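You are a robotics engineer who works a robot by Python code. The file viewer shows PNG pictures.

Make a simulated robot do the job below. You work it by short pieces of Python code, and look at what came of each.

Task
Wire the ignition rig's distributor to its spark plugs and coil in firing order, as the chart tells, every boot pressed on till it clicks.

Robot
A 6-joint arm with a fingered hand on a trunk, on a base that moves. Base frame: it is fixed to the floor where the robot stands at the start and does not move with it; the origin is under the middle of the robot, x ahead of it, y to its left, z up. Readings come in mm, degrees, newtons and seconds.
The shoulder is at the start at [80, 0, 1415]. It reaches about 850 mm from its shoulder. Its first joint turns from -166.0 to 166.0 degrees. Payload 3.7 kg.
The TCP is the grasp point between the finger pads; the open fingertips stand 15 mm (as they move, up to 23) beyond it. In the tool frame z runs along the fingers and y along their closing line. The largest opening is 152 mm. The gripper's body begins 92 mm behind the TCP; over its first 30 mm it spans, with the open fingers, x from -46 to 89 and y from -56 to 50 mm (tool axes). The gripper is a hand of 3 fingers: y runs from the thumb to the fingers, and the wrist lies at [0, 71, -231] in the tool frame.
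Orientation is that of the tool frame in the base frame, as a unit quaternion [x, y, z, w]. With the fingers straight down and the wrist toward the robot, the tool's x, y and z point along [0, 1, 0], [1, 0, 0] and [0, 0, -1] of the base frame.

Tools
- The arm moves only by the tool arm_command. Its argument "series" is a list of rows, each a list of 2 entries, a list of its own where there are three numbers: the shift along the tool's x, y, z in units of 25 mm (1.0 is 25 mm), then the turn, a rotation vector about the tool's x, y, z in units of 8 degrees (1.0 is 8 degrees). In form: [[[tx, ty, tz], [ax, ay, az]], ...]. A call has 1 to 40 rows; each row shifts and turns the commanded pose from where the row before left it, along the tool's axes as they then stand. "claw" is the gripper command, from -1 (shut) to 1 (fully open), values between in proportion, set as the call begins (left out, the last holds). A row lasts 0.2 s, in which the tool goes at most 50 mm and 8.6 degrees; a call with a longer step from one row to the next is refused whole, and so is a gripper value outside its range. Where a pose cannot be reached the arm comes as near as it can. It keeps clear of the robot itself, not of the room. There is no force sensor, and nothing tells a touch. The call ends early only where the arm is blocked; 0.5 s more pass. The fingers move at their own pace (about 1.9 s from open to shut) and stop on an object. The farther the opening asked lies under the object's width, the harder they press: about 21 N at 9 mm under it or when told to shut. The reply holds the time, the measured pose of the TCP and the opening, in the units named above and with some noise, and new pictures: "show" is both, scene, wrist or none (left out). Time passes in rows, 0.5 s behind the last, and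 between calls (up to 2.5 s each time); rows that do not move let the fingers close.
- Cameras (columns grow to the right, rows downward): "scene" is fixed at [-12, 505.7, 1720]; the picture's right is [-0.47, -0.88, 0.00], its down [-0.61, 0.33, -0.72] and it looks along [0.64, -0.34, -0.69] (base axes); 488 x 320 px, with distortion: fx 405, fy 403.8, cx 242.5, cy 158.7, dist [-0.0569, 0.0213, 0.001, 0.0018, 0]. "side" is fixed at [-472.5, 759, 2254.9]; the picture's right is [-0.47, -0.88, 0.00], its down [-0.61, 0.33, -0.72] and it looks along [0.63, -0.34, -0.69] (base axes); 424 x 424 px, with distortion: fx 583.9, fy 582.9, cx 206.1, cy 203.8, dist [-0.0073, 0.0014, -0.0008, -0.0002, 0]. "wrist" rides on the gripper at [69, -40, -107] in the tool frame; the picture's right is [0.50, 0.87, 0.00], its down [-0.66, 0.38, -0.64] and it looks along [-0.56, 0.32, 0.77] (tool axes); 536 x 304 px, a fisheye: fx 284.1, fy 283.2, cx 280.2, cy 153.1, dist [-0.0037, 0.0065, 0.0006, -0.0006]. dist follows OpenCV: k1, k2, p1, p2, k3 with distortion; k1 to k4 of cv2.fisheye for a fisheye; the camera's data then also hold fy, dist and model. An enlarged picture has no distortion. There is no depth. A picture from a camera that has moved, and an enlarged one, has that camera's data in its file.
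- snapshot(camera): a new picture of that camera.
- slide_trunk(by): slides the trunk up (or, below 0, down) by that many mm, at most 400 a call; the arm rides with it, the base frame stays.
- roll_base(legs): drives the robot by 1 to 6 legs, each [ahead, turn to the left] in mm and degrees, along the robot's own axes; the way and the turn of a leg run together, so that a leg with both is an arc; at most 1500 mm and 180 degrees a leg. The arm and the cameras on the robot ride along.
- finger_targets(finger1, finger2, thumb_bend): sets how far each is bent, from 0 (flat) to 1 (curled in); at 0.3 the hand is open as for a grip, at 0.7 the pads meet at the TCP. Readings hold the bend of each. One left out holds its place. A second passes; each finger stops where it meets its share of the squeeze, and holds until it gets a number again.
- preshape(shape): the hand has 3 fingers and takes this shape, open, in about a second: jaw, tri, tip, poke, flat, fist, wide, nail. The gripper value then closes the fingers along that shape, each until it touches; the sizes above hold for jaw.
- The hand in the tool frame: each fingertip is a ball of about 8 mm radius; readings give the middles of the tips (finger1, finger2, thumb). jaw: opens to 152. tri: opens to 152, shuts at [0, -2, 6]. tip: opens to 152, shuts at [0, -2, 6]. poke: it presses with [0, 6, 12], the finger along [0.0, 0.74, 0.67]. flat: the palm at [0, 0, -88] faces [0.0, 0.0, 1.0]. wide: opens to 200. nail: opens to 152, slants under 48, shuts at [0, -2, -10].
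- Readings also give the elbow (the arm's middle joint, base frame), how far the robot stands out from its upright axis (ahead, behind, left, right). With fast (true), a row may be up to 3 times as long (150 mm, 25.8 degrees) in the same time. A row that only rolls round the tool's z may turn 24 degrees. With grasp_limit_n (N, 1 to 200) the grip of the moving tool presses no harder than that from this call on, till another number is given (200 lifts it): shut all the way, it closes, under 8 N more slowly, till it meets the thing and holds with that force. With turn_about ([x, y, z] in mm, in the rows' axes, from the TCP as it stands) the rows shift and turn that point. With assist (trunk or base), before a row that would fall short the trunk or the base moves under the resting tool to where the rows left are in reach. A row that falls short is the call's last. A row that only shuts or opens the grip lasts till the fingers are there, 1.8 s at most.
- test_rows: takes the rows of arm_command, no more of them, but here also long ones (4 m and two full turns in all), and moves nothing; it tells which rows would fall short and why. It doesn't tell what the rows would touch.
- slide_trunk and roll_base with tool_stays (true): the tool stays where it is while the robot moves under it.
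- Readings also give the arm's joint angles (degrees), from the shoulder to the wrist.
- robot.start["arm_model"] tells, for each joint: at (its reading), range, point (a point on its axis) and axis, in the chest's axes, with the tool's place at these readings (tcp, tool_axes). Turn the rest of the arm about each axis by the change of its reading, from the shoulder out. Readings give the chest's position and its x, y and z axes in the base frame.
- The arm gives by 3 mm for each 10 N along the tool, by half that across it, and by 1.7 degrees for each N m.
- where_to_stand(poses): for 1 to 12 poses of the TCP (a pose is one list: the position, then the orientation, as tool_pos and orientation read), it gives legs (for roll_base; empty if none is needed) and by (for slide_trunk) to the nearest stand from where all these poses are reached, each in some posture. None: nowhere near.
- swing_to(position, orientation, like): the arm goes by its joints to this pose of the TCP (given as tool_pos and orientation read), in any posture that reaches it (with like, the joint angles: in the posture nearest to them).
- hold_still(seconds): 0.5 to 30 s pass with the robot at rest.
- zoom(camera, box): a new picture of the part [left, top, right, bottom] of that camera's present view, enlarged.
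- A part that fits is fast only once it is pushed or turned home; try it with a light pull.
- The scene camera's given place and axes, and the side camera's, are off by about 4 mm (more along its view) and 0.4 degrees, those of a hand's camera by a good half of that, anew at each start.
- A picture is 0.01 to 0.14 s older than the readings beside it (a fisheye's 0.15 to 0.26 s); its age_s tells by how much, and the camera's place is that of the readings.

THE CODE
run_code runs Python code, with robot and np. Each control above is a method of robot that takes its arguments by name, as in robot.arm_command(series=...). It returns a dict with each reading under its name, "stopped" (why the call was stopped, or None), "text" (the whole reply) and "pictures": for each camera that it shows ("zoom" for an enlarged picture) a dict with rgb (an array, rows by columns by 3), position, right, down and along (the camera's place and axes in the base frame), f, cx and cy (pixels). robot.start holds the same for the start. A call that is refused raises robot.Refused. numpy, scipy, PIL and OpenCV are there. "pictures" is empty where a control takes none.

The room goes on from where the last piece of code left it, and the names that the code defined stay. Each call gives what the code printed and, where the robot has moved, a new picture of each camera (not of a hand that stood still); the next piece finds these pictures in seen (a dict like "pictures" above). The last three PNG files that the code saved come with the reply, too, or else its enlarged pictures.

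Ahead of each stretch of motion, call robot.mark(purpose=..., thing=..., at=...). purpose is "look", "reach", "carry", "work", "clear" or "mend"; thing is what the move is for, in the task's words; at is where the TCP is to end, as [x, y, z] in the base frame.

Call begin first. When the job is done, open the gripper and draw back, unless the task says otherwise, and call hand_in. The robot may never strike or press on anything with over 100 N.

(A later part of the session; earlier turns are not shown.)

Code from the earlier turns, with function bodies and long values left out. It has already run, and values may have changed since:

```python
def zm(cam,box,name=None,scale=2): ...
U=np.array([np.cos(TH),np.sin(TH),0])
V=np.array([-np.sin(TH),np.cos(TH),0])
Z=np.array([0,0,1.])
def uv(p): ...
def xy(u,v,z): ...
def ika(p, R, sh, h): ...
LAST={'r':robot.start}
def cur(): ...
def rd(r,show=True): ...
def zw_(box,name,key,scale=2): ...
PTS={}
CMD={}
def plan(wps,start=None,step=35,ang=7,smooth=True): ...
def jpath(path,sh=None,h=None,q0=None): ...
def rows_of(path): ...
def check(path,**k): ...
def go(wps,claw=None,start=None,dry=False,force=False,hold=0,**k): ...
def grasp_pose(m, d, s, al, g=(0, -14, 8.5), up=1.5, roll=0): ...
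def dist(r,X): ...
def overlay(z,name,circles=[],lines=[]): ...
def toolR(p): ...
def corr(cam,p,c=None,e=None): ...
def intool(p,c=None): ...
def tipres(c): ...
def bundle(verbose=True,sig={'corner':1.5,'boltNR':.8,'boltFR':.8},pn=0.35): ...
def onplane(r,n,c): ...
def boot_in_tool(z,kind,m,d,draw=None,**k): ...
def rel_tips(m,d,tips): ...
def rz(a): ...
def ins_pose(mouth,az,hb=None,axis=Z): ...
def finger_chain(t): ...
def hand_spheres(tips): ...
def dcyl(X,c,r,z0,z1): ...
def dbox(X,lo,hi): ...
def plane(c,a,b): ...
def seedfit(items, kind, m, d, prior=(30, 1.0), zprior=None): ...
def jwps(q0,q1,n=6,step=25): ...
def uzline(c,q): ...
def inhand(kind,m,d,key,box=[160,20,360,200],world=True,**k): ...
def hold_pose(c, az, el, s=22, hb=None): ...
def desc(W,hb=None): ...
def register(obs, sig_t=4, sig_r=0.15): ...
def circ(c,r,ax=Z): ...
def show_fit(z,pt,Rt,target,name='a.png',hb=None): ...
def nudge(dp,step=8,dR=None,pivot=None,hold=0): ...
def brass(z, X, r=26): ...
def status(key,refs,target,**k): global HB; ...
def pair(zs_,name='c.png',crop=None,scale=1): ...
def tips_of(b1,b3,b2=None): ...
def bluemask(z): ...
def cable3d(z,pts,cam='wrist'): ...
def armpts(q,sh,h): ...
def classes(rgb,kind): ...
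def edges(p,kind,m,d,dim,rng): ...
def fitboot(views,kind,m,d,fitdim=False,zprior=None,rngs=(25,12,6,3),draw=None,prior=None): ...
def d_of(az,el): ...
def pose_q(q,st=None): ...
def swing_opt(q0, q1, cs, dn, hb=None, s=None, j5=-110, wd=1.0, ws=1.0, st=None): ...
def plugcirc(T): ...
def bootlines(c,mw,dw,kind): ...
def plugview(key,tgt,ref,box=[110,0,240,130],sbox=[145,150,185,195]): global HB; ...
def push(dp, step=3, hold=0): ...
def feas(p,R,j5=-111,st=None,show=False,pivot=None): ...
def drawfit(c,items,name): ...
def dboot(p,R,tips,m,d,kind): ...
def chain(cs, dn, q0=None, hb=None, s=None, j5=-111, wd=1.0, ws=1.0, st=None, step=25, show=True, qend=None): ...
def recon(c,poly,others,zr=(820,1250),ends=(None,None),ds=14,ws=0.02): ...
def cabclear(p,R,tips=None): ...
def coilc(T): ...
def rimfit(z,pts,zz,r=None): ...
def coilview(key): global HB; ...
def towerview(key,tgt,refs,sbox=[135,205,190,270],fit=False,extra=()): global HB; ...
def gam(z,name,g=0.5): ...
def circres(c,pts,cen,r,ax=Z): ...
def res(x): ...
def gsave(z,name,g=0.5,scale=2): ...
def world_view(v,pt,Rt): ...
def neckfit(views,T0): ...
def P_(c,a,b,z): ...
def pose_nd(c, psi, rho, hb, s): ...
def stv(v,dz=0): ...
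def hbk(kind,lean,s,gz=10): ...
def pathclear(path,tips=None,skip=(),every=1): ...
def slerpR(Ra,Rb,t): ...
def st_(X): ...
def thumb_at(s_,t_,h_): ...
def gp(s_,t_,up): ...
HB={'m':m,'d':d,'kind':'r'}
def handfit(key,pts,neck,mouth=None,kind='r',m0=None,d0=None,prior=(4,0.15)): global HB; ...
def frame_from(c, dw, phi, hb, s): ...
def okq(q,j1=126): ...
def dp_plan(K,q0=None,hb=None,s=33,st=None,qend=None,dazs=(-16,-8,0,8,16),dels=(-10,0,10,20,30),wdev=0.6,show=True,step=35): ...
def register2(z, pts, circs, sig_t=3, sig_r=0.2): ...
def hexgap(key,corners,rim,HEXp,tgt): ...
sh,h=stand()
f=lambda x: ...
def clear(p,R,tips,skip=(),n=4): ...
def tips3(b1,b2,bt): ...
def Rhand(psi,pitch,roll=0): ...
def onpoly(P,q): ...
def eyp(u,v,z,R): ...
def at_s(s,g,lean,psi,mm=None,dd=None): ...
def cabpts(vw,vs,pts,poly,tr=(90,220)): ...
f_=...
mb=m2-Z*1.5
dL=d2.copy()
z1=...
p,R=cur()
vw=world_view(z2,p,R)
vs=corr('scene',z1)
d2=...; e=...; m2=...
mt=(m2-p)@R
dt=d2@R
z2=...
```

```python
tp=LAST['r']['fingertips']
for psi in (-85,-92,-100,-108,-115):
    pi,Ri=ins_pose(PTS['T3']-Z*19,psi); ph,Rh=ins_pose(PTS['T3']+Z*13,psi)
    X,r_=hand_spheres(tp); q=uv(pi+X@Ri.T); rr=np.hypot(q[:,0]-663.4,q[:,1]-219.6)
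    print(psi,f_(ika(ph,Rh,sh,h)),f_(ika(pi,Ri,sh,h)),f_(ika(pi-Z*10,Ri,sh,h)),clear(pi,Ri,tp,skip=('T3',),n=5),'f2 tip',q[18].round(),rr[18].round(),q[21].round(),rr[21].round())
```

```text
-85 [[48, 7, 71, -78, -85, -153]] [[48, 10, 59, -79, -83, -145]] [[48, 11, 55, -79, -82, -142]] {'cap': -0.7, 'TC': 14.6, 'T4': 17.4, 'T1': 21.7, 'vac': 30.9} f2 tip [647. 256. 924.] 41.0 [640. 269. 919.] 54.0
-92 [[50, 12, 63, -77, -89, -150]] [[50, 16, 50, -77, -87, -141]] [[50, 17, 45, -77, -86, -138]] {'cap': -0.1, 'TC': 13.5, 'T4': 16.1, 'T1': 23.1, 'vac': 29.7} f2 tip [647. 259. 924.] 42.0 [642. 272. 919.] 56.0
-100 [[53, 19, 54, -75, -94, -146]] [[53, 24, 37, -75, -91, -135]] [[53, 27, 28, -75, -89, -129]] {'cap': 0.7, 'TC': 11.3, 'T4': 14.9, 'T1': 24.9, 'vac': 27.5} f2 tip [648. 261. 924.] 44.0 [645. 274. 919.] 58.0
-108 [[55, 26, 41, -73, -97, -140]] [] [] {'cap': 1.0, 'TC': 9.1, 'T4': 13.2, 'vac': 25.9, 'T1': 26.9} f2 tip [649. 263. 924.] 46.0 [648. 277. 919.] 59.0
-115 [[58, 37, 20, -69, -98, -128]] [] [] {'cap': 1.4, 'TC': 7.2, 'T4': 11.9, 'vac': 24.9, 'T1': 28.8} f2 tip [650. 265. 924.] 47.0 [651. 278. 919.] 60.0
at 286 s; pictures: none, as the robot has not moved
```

```python
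p,R=cur(); ph,Rh=ins_pose(PTS['T3']+Z*14,-86)
def mpose(u,v,z,Rr): return (xy(u,v,z)-Rr@HB['m'],Rr)
print(uv(p+R@HB['m']))
w=[mpose(592,264,875,slerpR(R,Rh,0.35))+(22,),mpose(606,268,938,slerpR(R,Rh,0.8))+(28,),mpose(640,260,953,Rh)+(24,),(ph,Rh,14)]
path=go(w,dry=True); print(pathclear(path,skip=()))
for p_,R_ in path: print(uv(p_+R_@HB['m']),clear(p_,R_,tp,n=3))
```

```text
[587.89 256.96 833.01]
rows 8 nan 0 min [  38.  -13.   71.  -78.  -90. -163.] max [  48.    7.   83.  -59.  -61. -154.] end [  48.    7.   71.  -78.  -86. -154.] maxstep 8.0
[('cab_d', (-2, 8)), ('cap', (9.9, 3)), ('board', (12.9, 0)), ('TC', (14.7, 7)), ('T3', (14.9, 8)), ('vac', (18.0, 0)), ('table', (18.9, 0))]
[587.89 256.96 833.01] {'cap': 11.4, 'board': 12.9, 'vac': 18.0}
[589.93 260.43 853.25] {'cap': 11.7, 'vac': 19.4, 'T1': 26.0}
[592.78 263.45 874.82] {'cap': 11.3, 'T1': 27.0, 'vac': 27.9}
[597.53 265.58 899.04] {'cap': 9.9, 'T3': 26.7, 'T1': 26.9}
[605.14 266.36 922.77] {'cap': 23.9, 'T3': 24.8, 'T1': 29.5}
[618.44 264.68 940.46] {'T3': 25.2, 'TC': 31.1, 'T1': 35.1}
[635.76 260.8  949.3 ] {'TC': 19.9, 'T3': 27.9, 'T1': 36.0}
[650.71 257.42 950.03] {'TC': 14.7, 'T3': 25.0, 'T4': 31.1}
[663.37 254.43 947.39] {'T3': 14.9, 'TC': 15.1, 'T4': 20.9}
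at 286 s; pictures: scene, wrist, side
```

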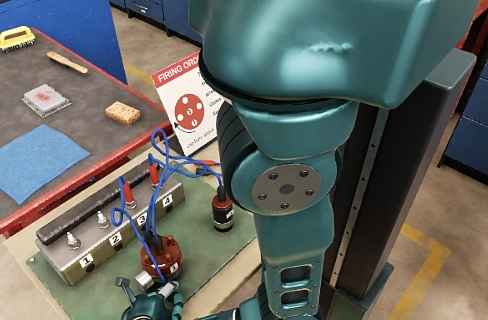

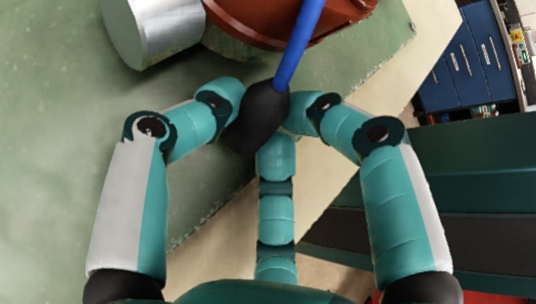

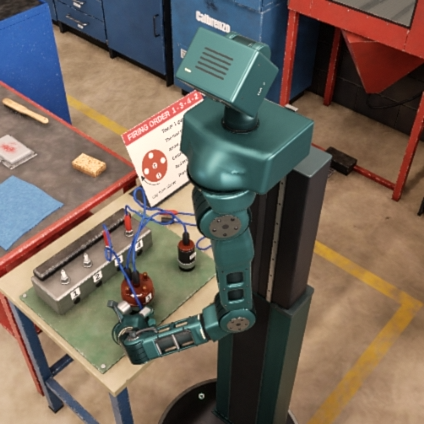

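```python
robot.mark(purpose='carry',thing="lead 3's black boot to the distributor's left tower",at=ph.round().tolist())
if go(w):
    z2=zw_([160,20,360,220],None,'h1'); gam(z2,'b.png',0.6)
    z1=zm('scene',[125,205,185,270],None); gam(z1,'a.png',0.7)
    z3=zm('side',[60,190,200,330],'c.png')
```

```text
rows 8 nan 0 min [  38.  -13.   71.  -78.  -90. -163.] max [  48.    7.   83.  -59.  -61. -154.] end [  48.    7.   71.  -78.  -86. -154.] maxstep 8.0
t 288.2 stop None pos [530.2, 466.4, 970.7] uv [655.93 261.52 970.7 ] q [48.6, 7.6, 0.0, 70.7, -77.9, -85.5, -153.8] bend [0.68, 0.67, 0.66] tips [[9.6, 5.9, 6.5], [-9.9, 7.0, 7.3], [-0.6, -24.8, 11.2]] w 17.6 chest [257.1, 269.8, 1465.9] base [256.8, 271.7, 111.7]
   err uv [2.78, 1.5, 0.03] rot(tool) [0.24, 0.06, -0.06]
at 289 s; pictures: scene, wrist, side, b.png, a.png, c.png
```

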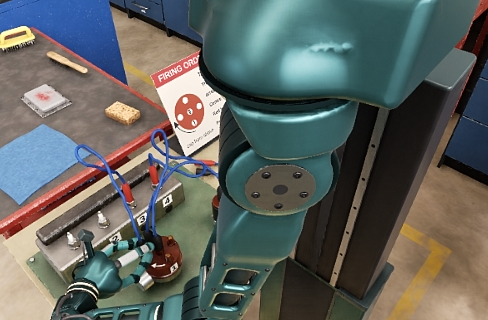

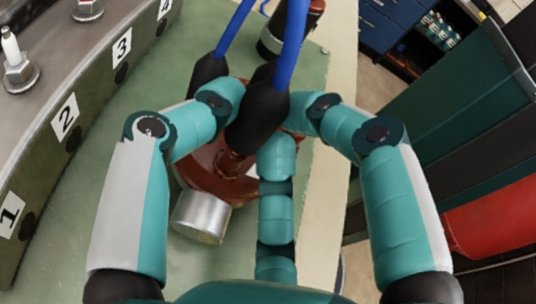

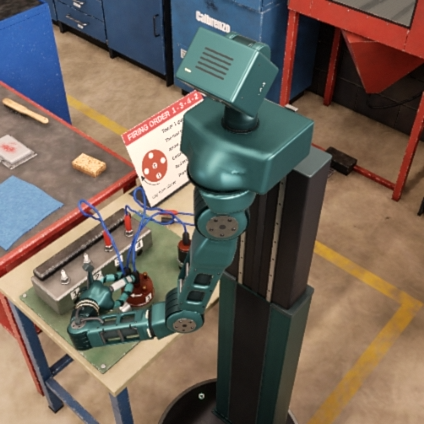

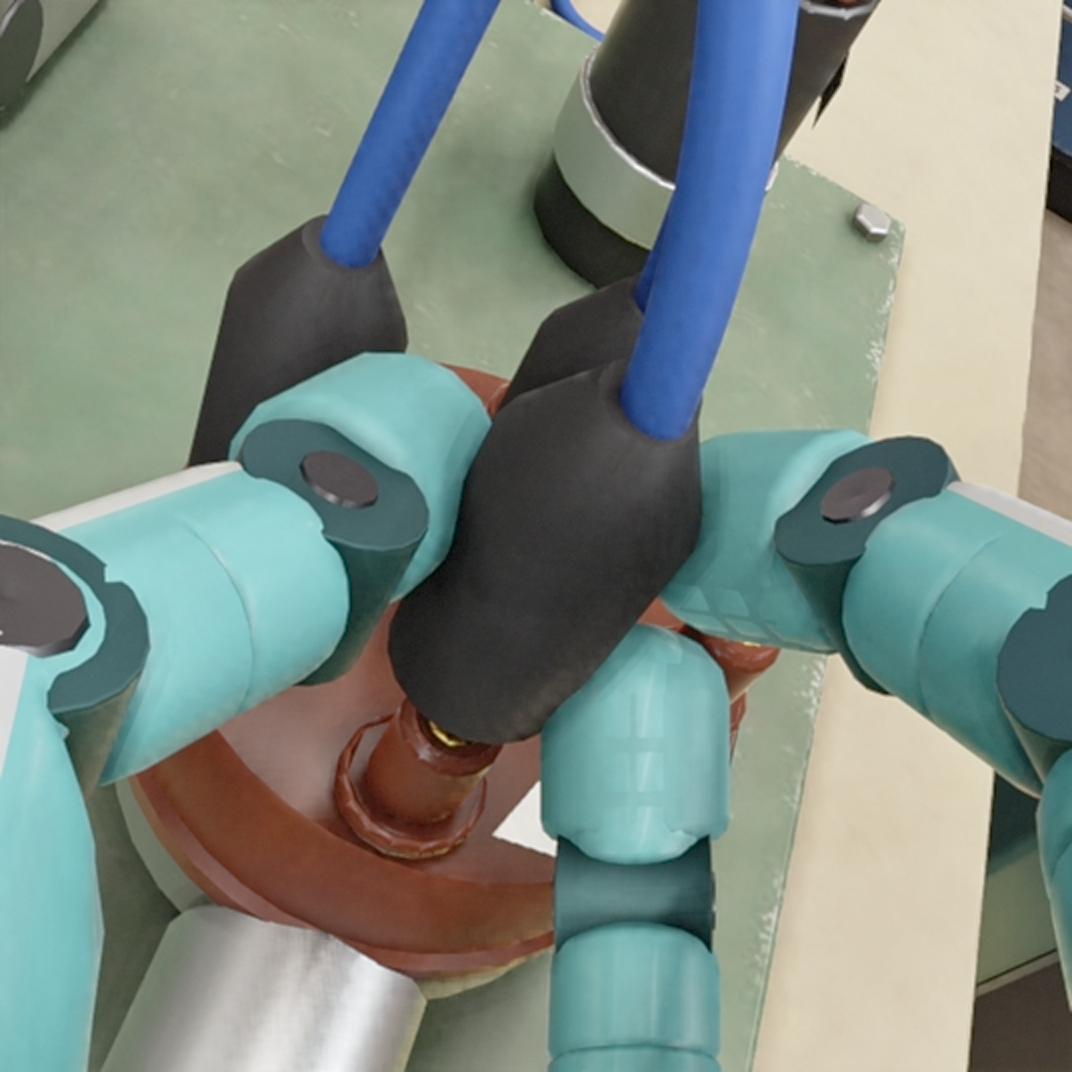

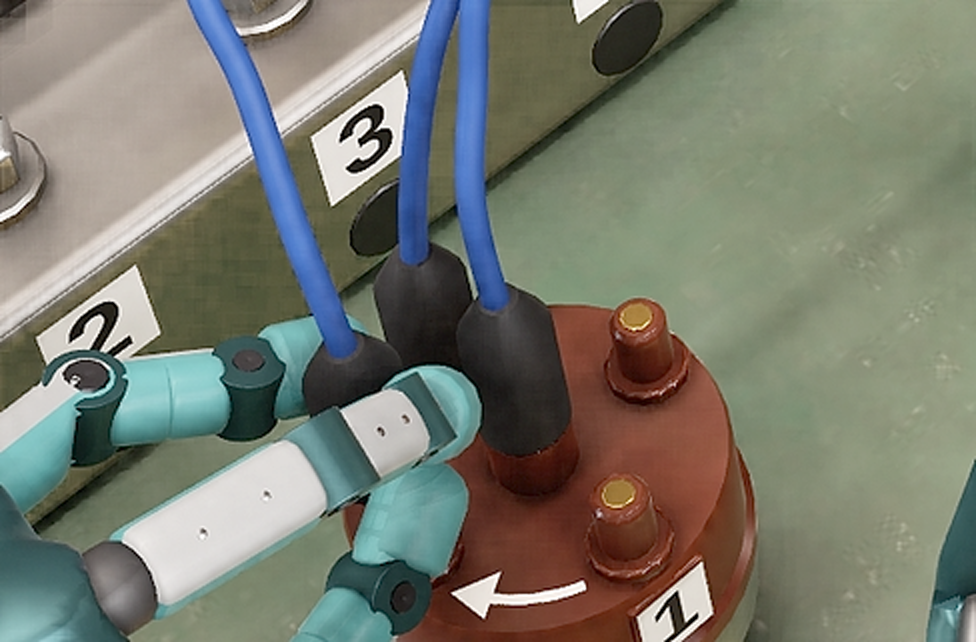

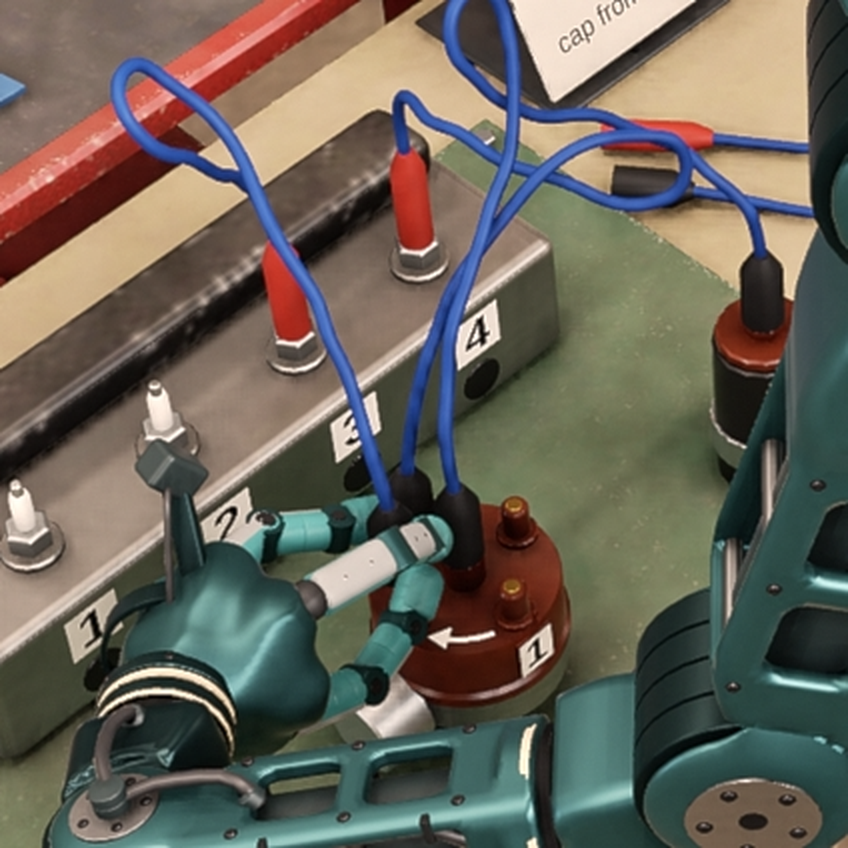

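```python
handfit('h1',[(390,640),(402,690),(445,728),(495,744),(535,735),(520,393),(625,361),(700,400),(702,500),(690,560),(640,620),(580,690)],(660,408),kind='k',prior=(1.5,0.1))
z4=zw_([205,125,265,185],None,'h2'); gam(z4,'b.png',0.6)
```

```text
m [-20.1  -8.7  13.7] d [0.94, -0.051, -0.336] lean 19.6 yaw -3.1 e 1.04 [[29.6, 16.5, 3.2], [11.0, 16.5, -2.6], [20.0, 15.6, 4.2]]
at 289 s; pictures: a.png, b.png
```

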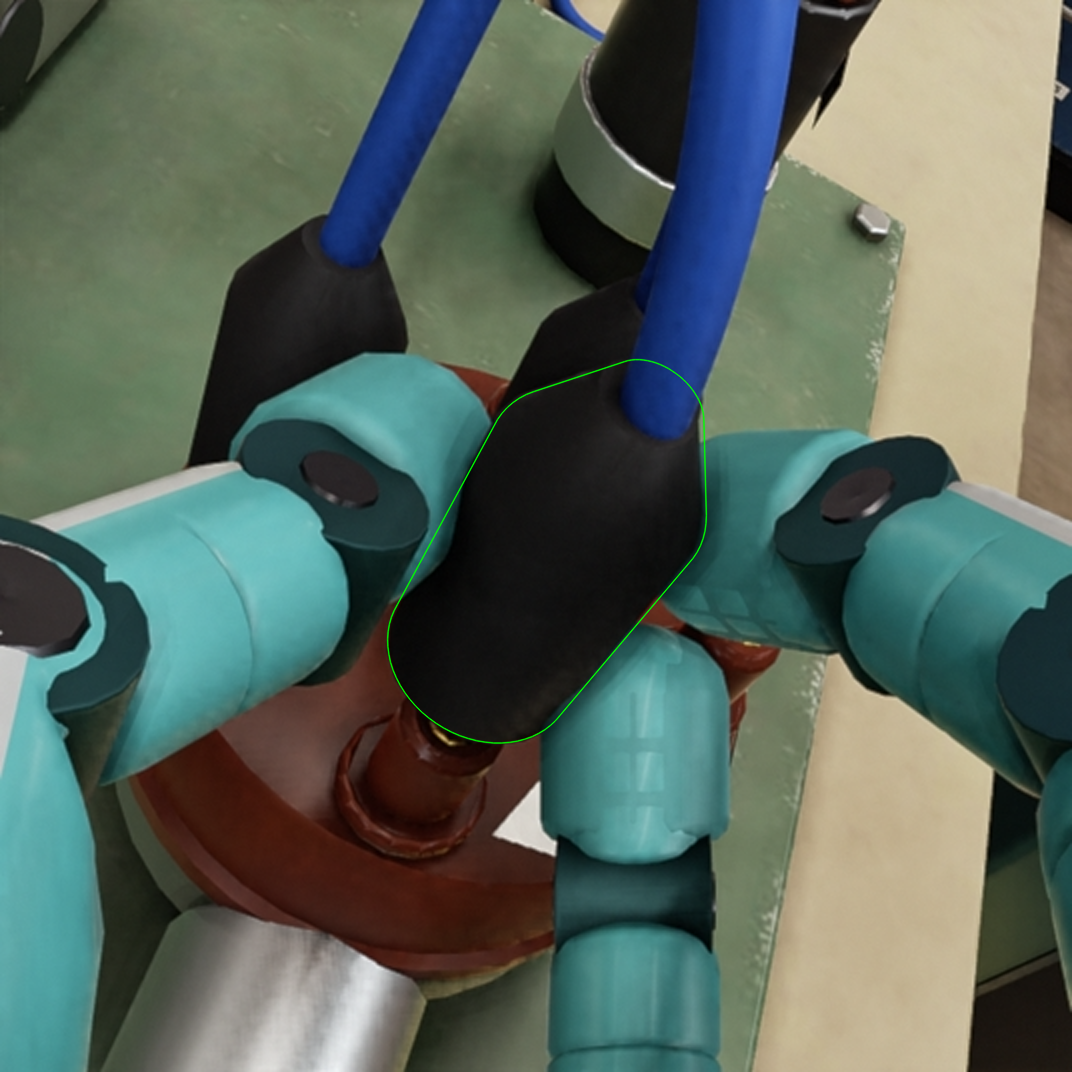

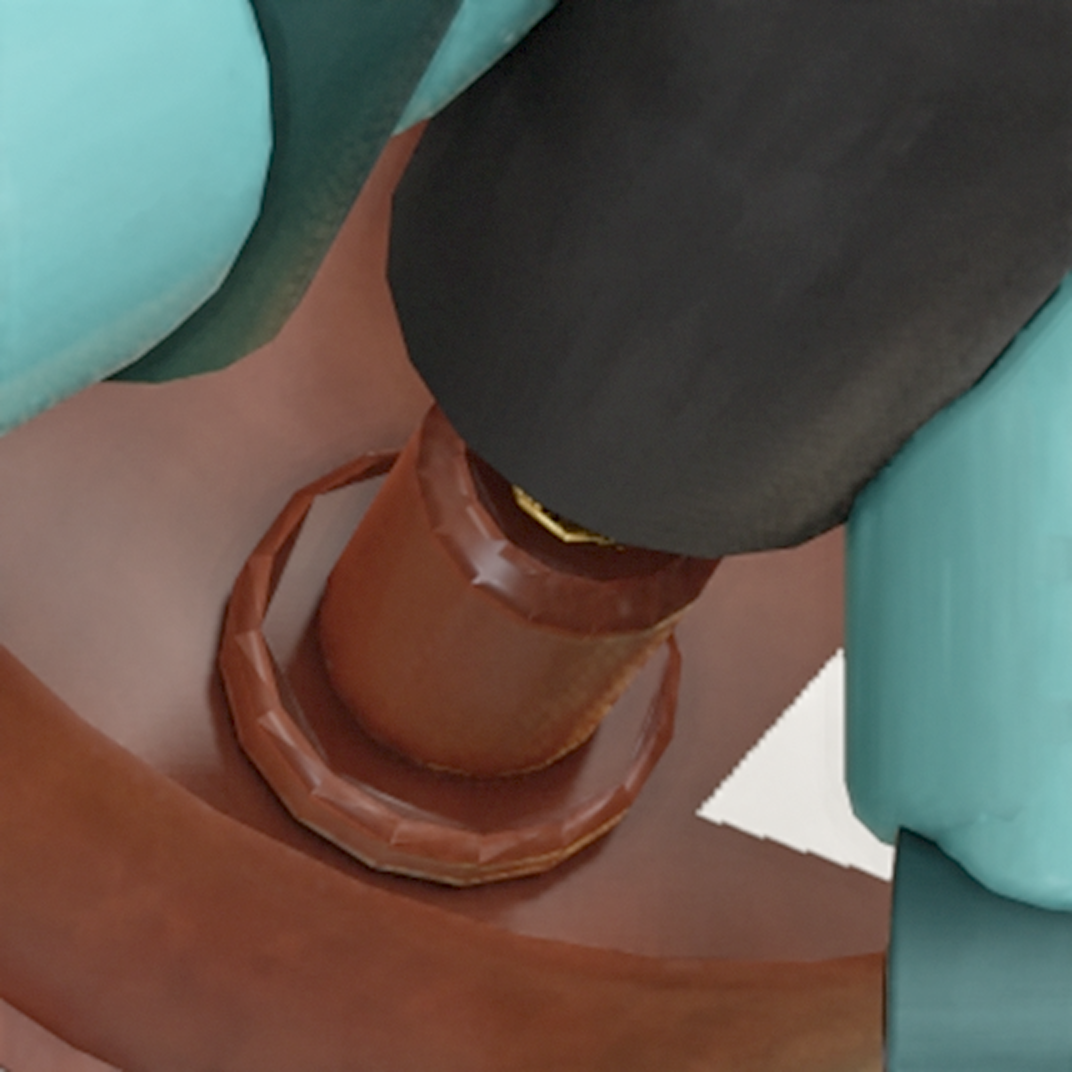

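```python
T=PTS['T3']
circs=[(z4,T-Z*19,7.4,[(320,625),(335,695),(400,755),(480,778),(545,765),(590,735)]),
       (z4,T-Z*2,7.4,[(415,465),(432,530),(472,580),(535,622),(600,635),(665,620)]),
       (z4,T-Z*21.5,10.9,[(220,660),(245,750),(295,815),(380,872),(465,886),(550,866),(612,825)])]
pt,Rt=register2(z4,[(z2,PTS['T4']+Z*27.8,348,242)],circs)
off=show_fit(z4,pt,Rt,'T3','b.png')
overlay(corr('scene',z1),'c.png',[],[circ(PTS[n],4) for n in ('T1','T2','T3','TC')]+bootlines(None,pt+Rt@HB['m'],Rt@HB['d'],'k'))
```

```text
reg shift uv [-1.25, -0.06, 1.12] rot [-0.04, 0.13, 0.11] res [0.2, 0.2, -0.1, -0.2, -0.1, -0.2, -0.2, -0.2, -0.2, -0.0, 0.1, 0.1, 0.1, 0.1, -0.0, 0.0, 0.1, 0.2, 0.3, 0.2, -0.0, -0.2]
mouth - top (uv): [1.6, 1.38, 15.35] axis tilt uv (deg) [-0.0, 0.2]
at 289 s; pictures: b.png, c.png
```

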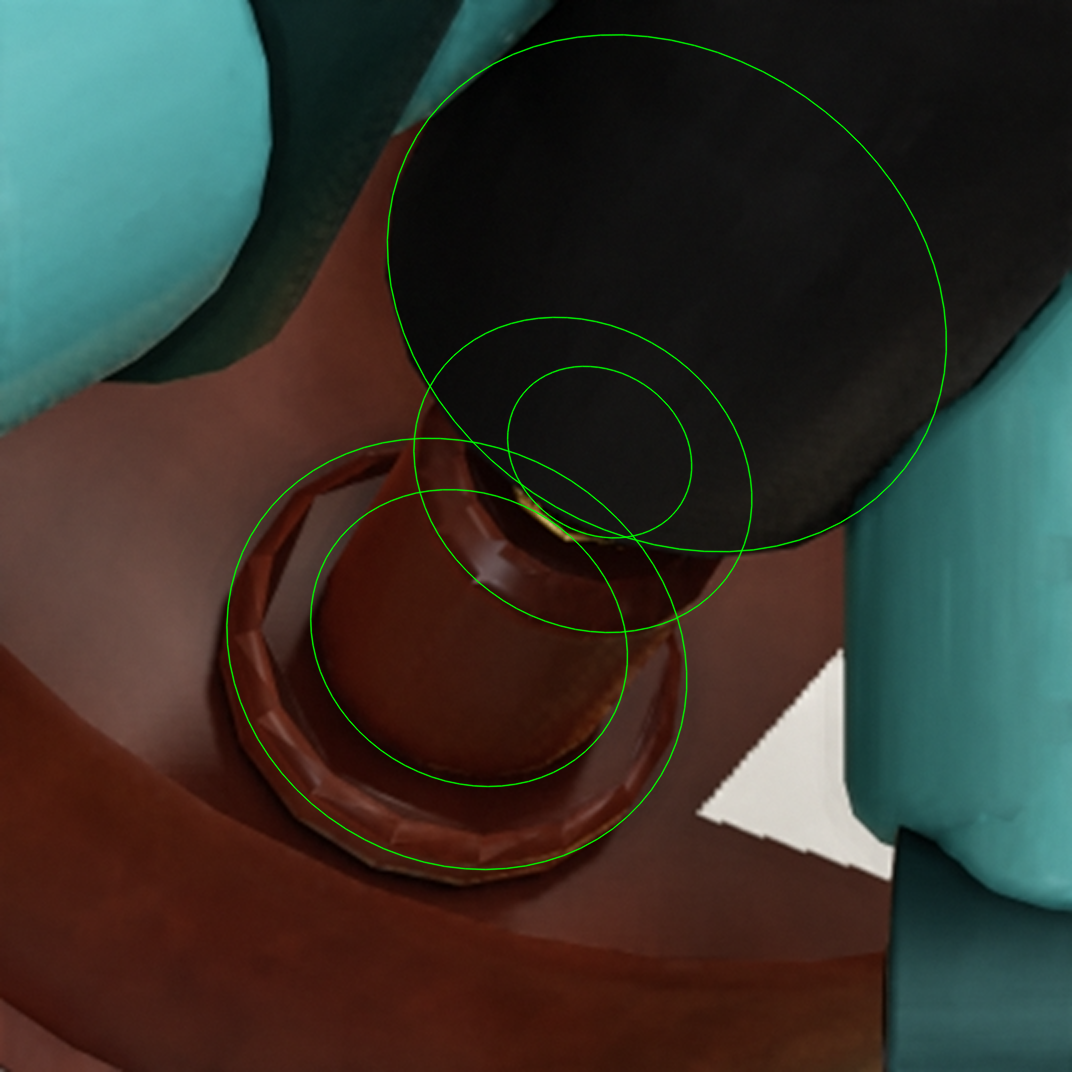

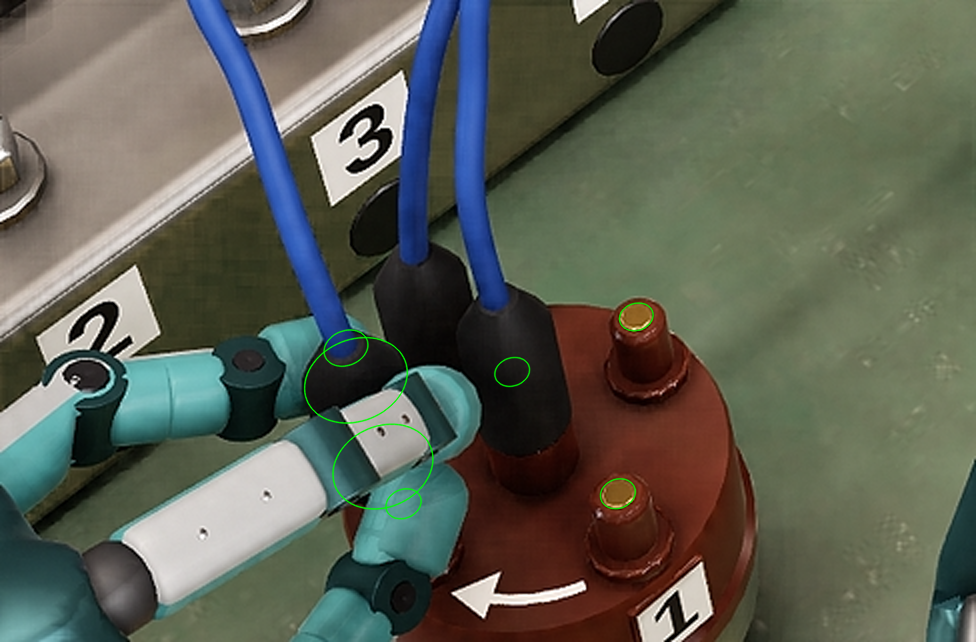

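```python
robot.mark(purpose='work',thing="press lead 3's black boot onto the left tower",at=(CMD['p']-Z*38).round().tolist())
if push(U*-1.7+V*-1.8-Z*12.5,step=5):
    z2=zw_([160,20,360,220],None,'h1'); gam(z2,'a.png',0.6)
    z4=zw_([205,115,275,185],None,'h2'); gam(z4,'b.png',0.6)
    z1=zm('scene',[125,205,185,270],None); gam(z1,'c.png',0.7)
```

```text
rows 3 nan 0 min [  48.    7.   67.  -78.  -86. -154.] max [  48.    8.   71.  -78.  -85. -151.] end [  48.    8.   67.  -78.  -85. -151.] maxstep 1.0
t 289.6 stop None pos [528.4, 462.0, 958.8] uv [652.76 257.98 958.8 ] q [48.6, 8.0, 0.0, 66.9, -78.2, -84.8, -150.6] bend [0.68, 0.68, 0.66] tips [[9.6, 5.9, 6.5], [-10.1, 5.9, 5.9], [-0.6, -24.8, 11.2]] w 17.1 chest [256.7, 269.7, 1465.9] base [256.8, 271.7, 111.7]
   err uv [1.31, -0.24, 0.63] rot(tool) [0.29, -0.12, -0.09]
at 292 s; pictures: scene, wrist, side, a.png, b.png, c.png
```

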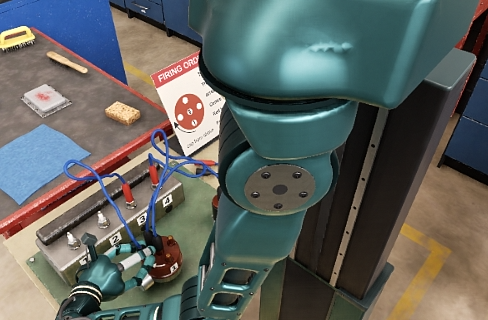

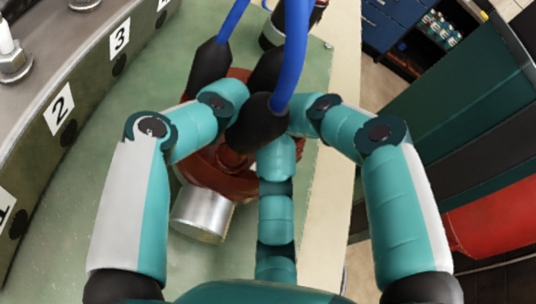

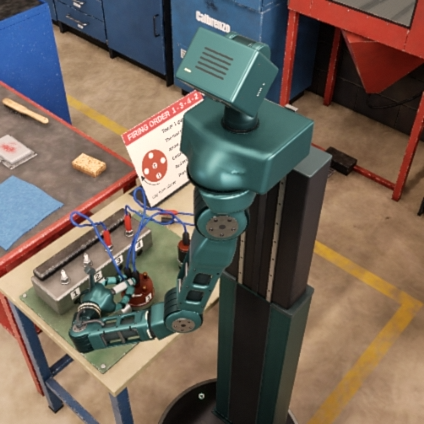

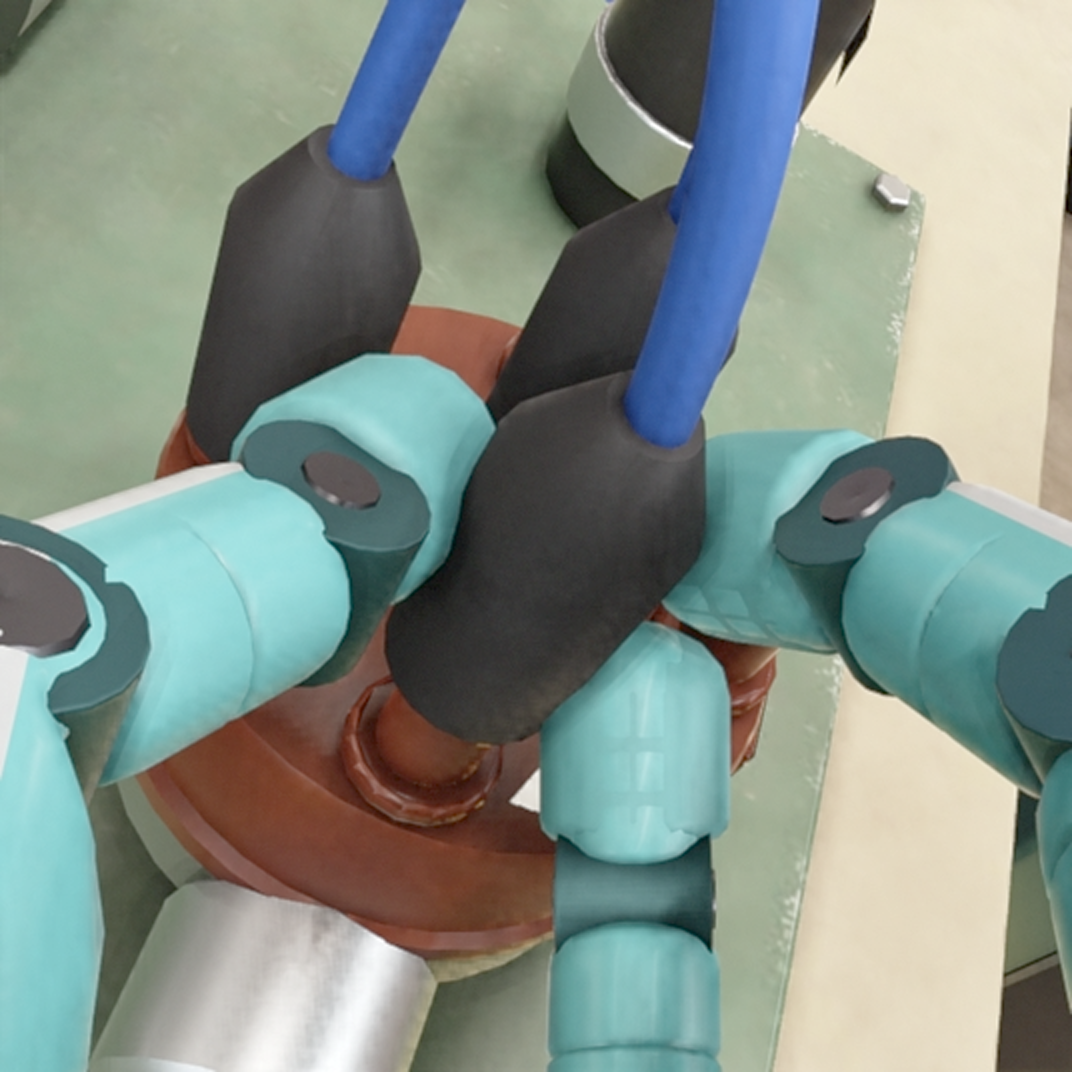

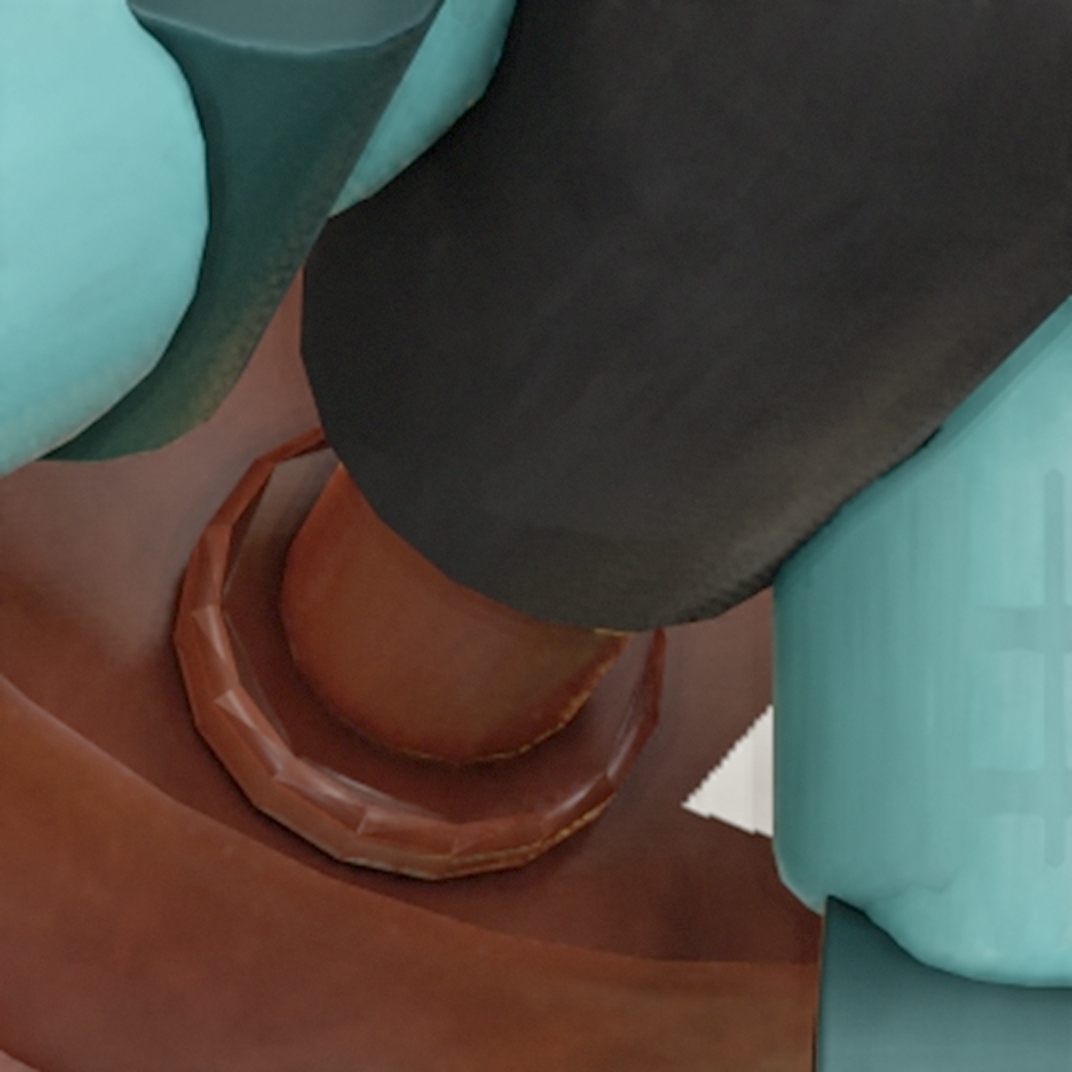

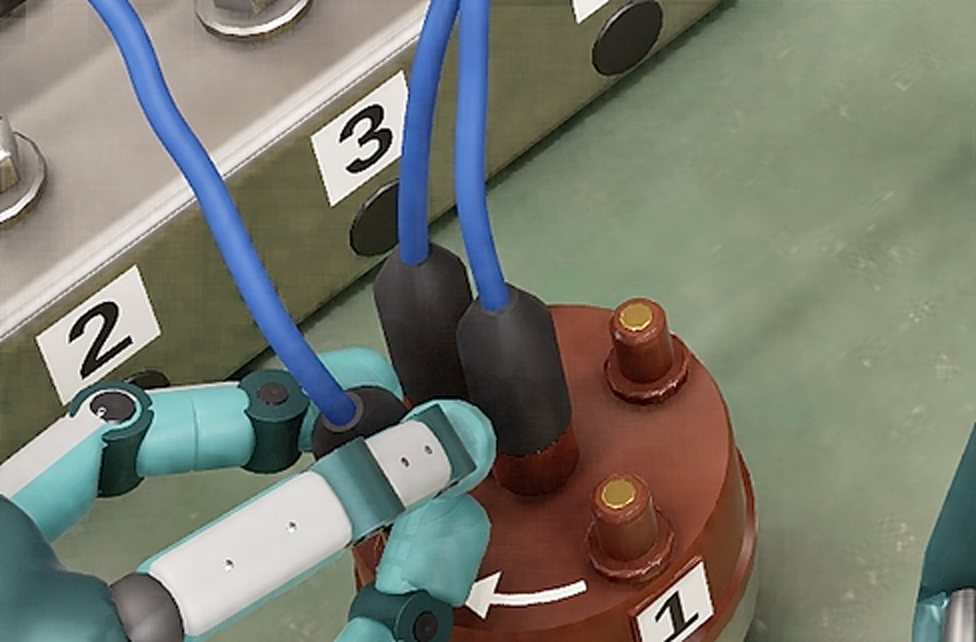

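```python
handfit('h1',[(385,640),(399,688),(442,728),(495,742),(535,732),(522,402),(628,371),(704,420),(706,510),(696,560),(645,618),(585,685)],(664,417),kind='k',prior=(1.5,0.1))
circs=[(z4,T-Z*19,7.25,[(282,595),(295,670),(365,738),(455,764),(525,748),(575,715)]),
       (z4,T-Z*21.5,10.9,[(174,630),(196,725),(252,805),(340,860),(432,880),(525,864),(598,818)])]
pt,Rt=register2(z4,[(z2,PTS['T4']+Z*27.8,360,155)],circs)
off=show_fit(z4,pt,Rt,'T3','b.png')
overlay(corr('scene',z1),'c.png',[],[circ(PTS[n],4) for n in ('T1','T2','T3','TC')]+bootlines(None,pt+Rt@HB['m'],Rt@HB['d'],'k'))
```

```text
m [-20.4  -9.   14.1] d [0.934, -0.029, -0.355] lean 20.8 yaw -1.8 e 0.6 [[30.3, 16.2, 3.6], [12.1, 15.8, -4.0], [20.0, 15.8, 4.3]]
reg shift uv [0.48, 0.69, -1.19] rot [-0.07, 0.16, 0.15] res [0.2, 0.2, -0.1, -0.1, 0.0, -0.1, -0.1, -0.2, -0.1, 0.0, 0.1, 0.3, 0.2, 0.1, -0.0, -0.1]
mouth - top (uv): [0.51, -1.6, 0.79] axis tilt uv (deg) [-1.4, 1.2]
at 292 s; pictures: a.png, b.png, c.png
```

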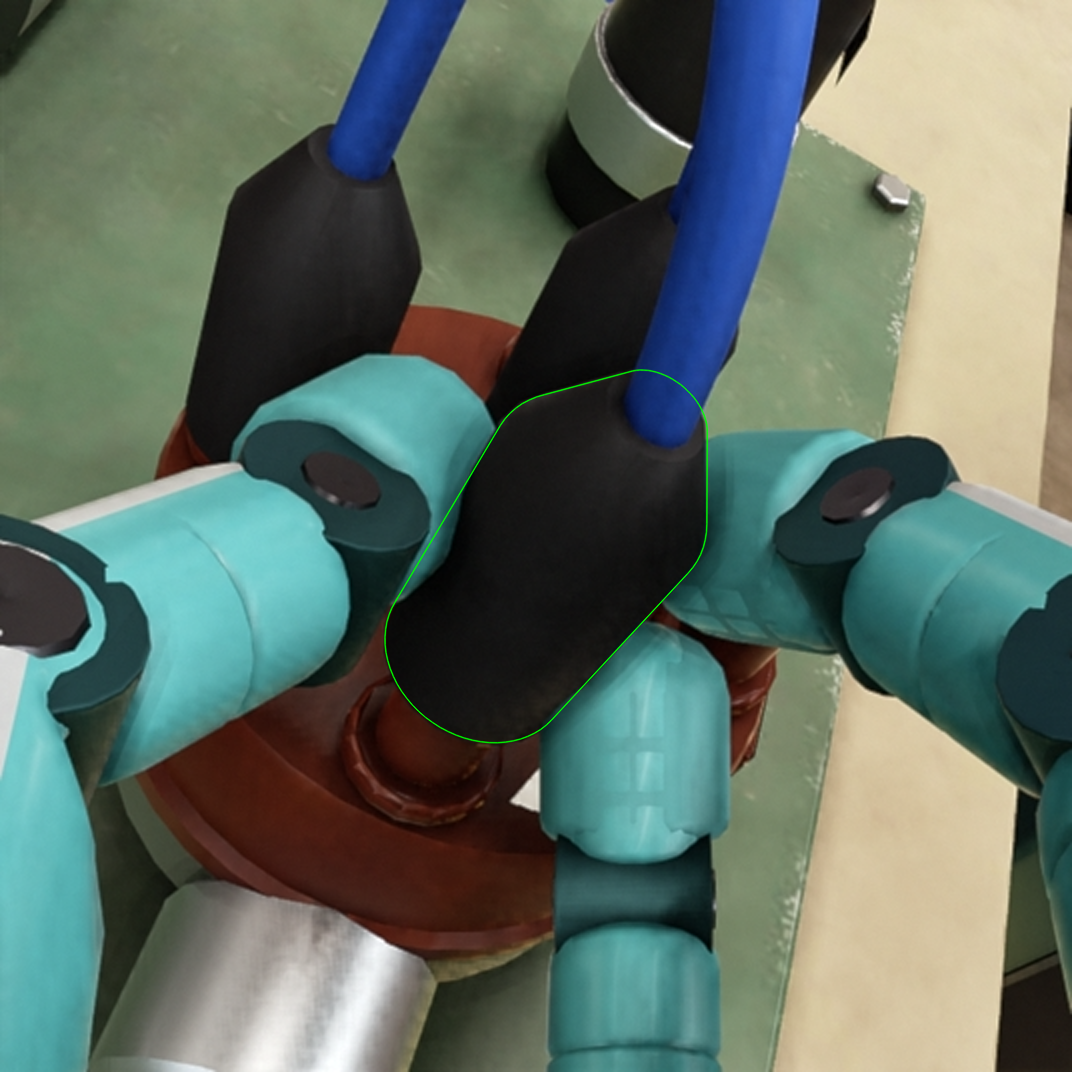

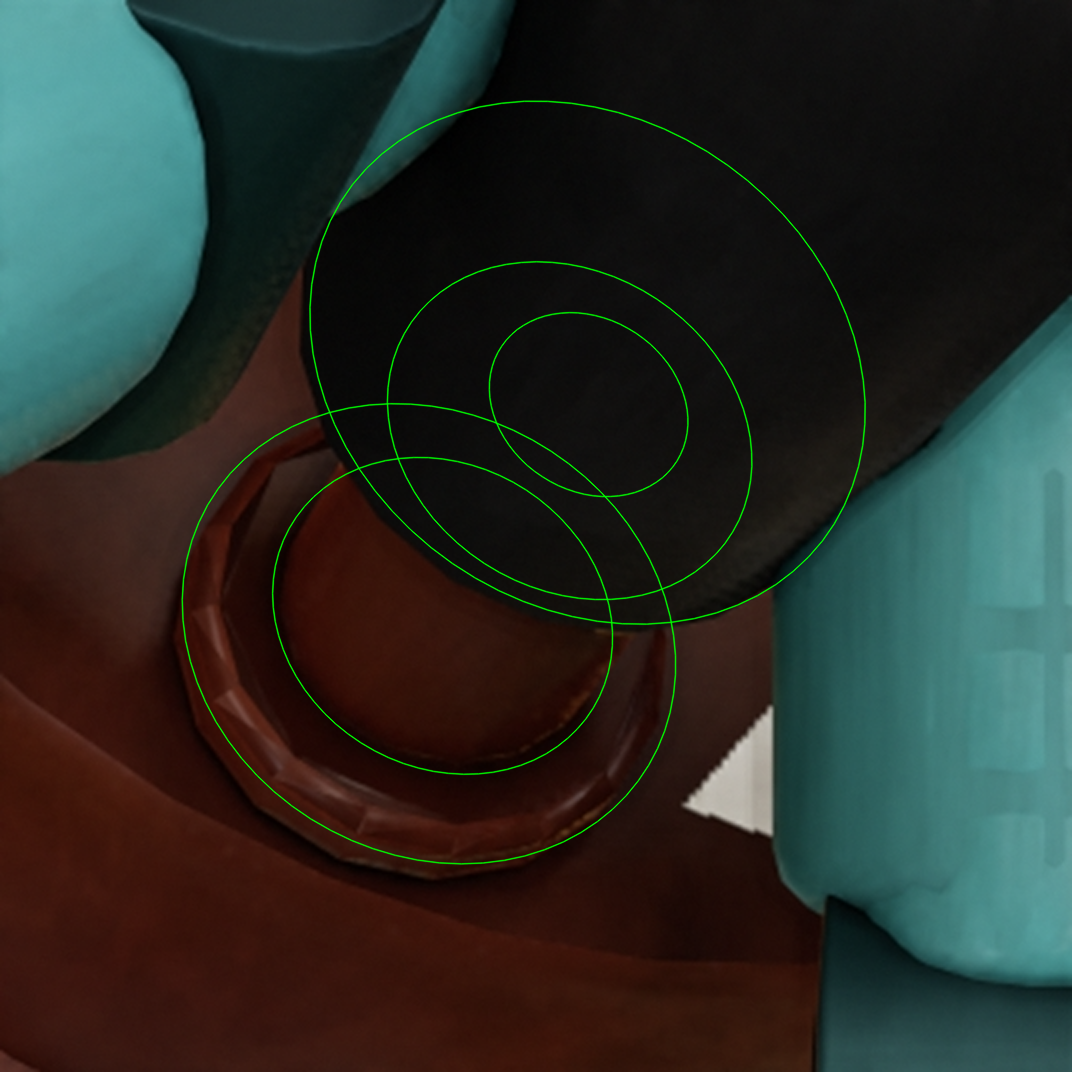

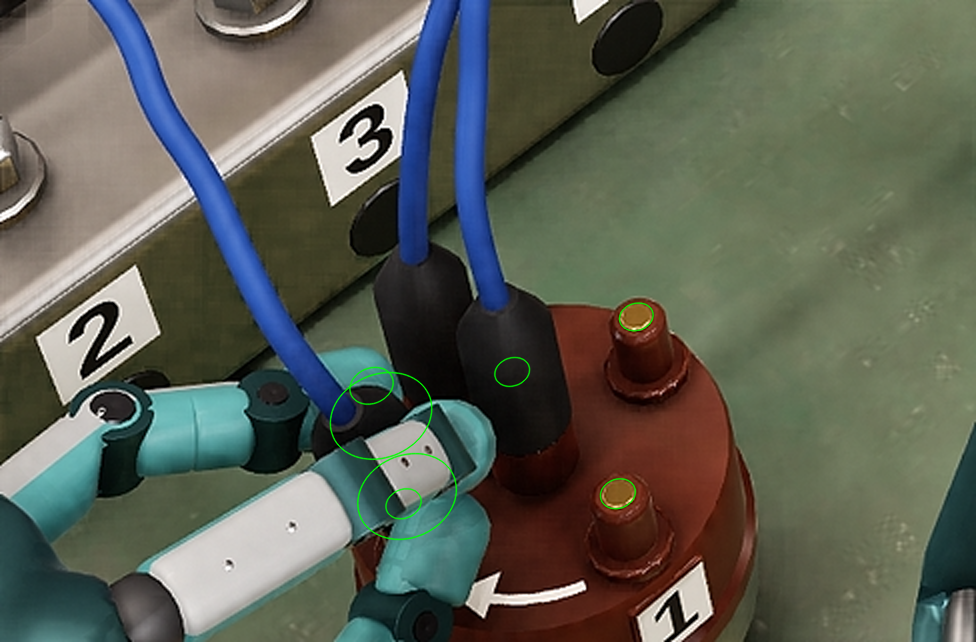

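```python
z2=zw_([160,20,360,220],None,'h1'); gam(z2,'a.png',0.6)
z3=zm('side',[40,170,200,330],'b.png')
z1=zm('scene',[125,205,185,270],None); gam(z1,'c.png',0.7)
print(z2.get('age_s'),z1.get('age_s'))
```

```text
0.201 0.03
at 297 s; pictures: a.png, b.png, c.png
```

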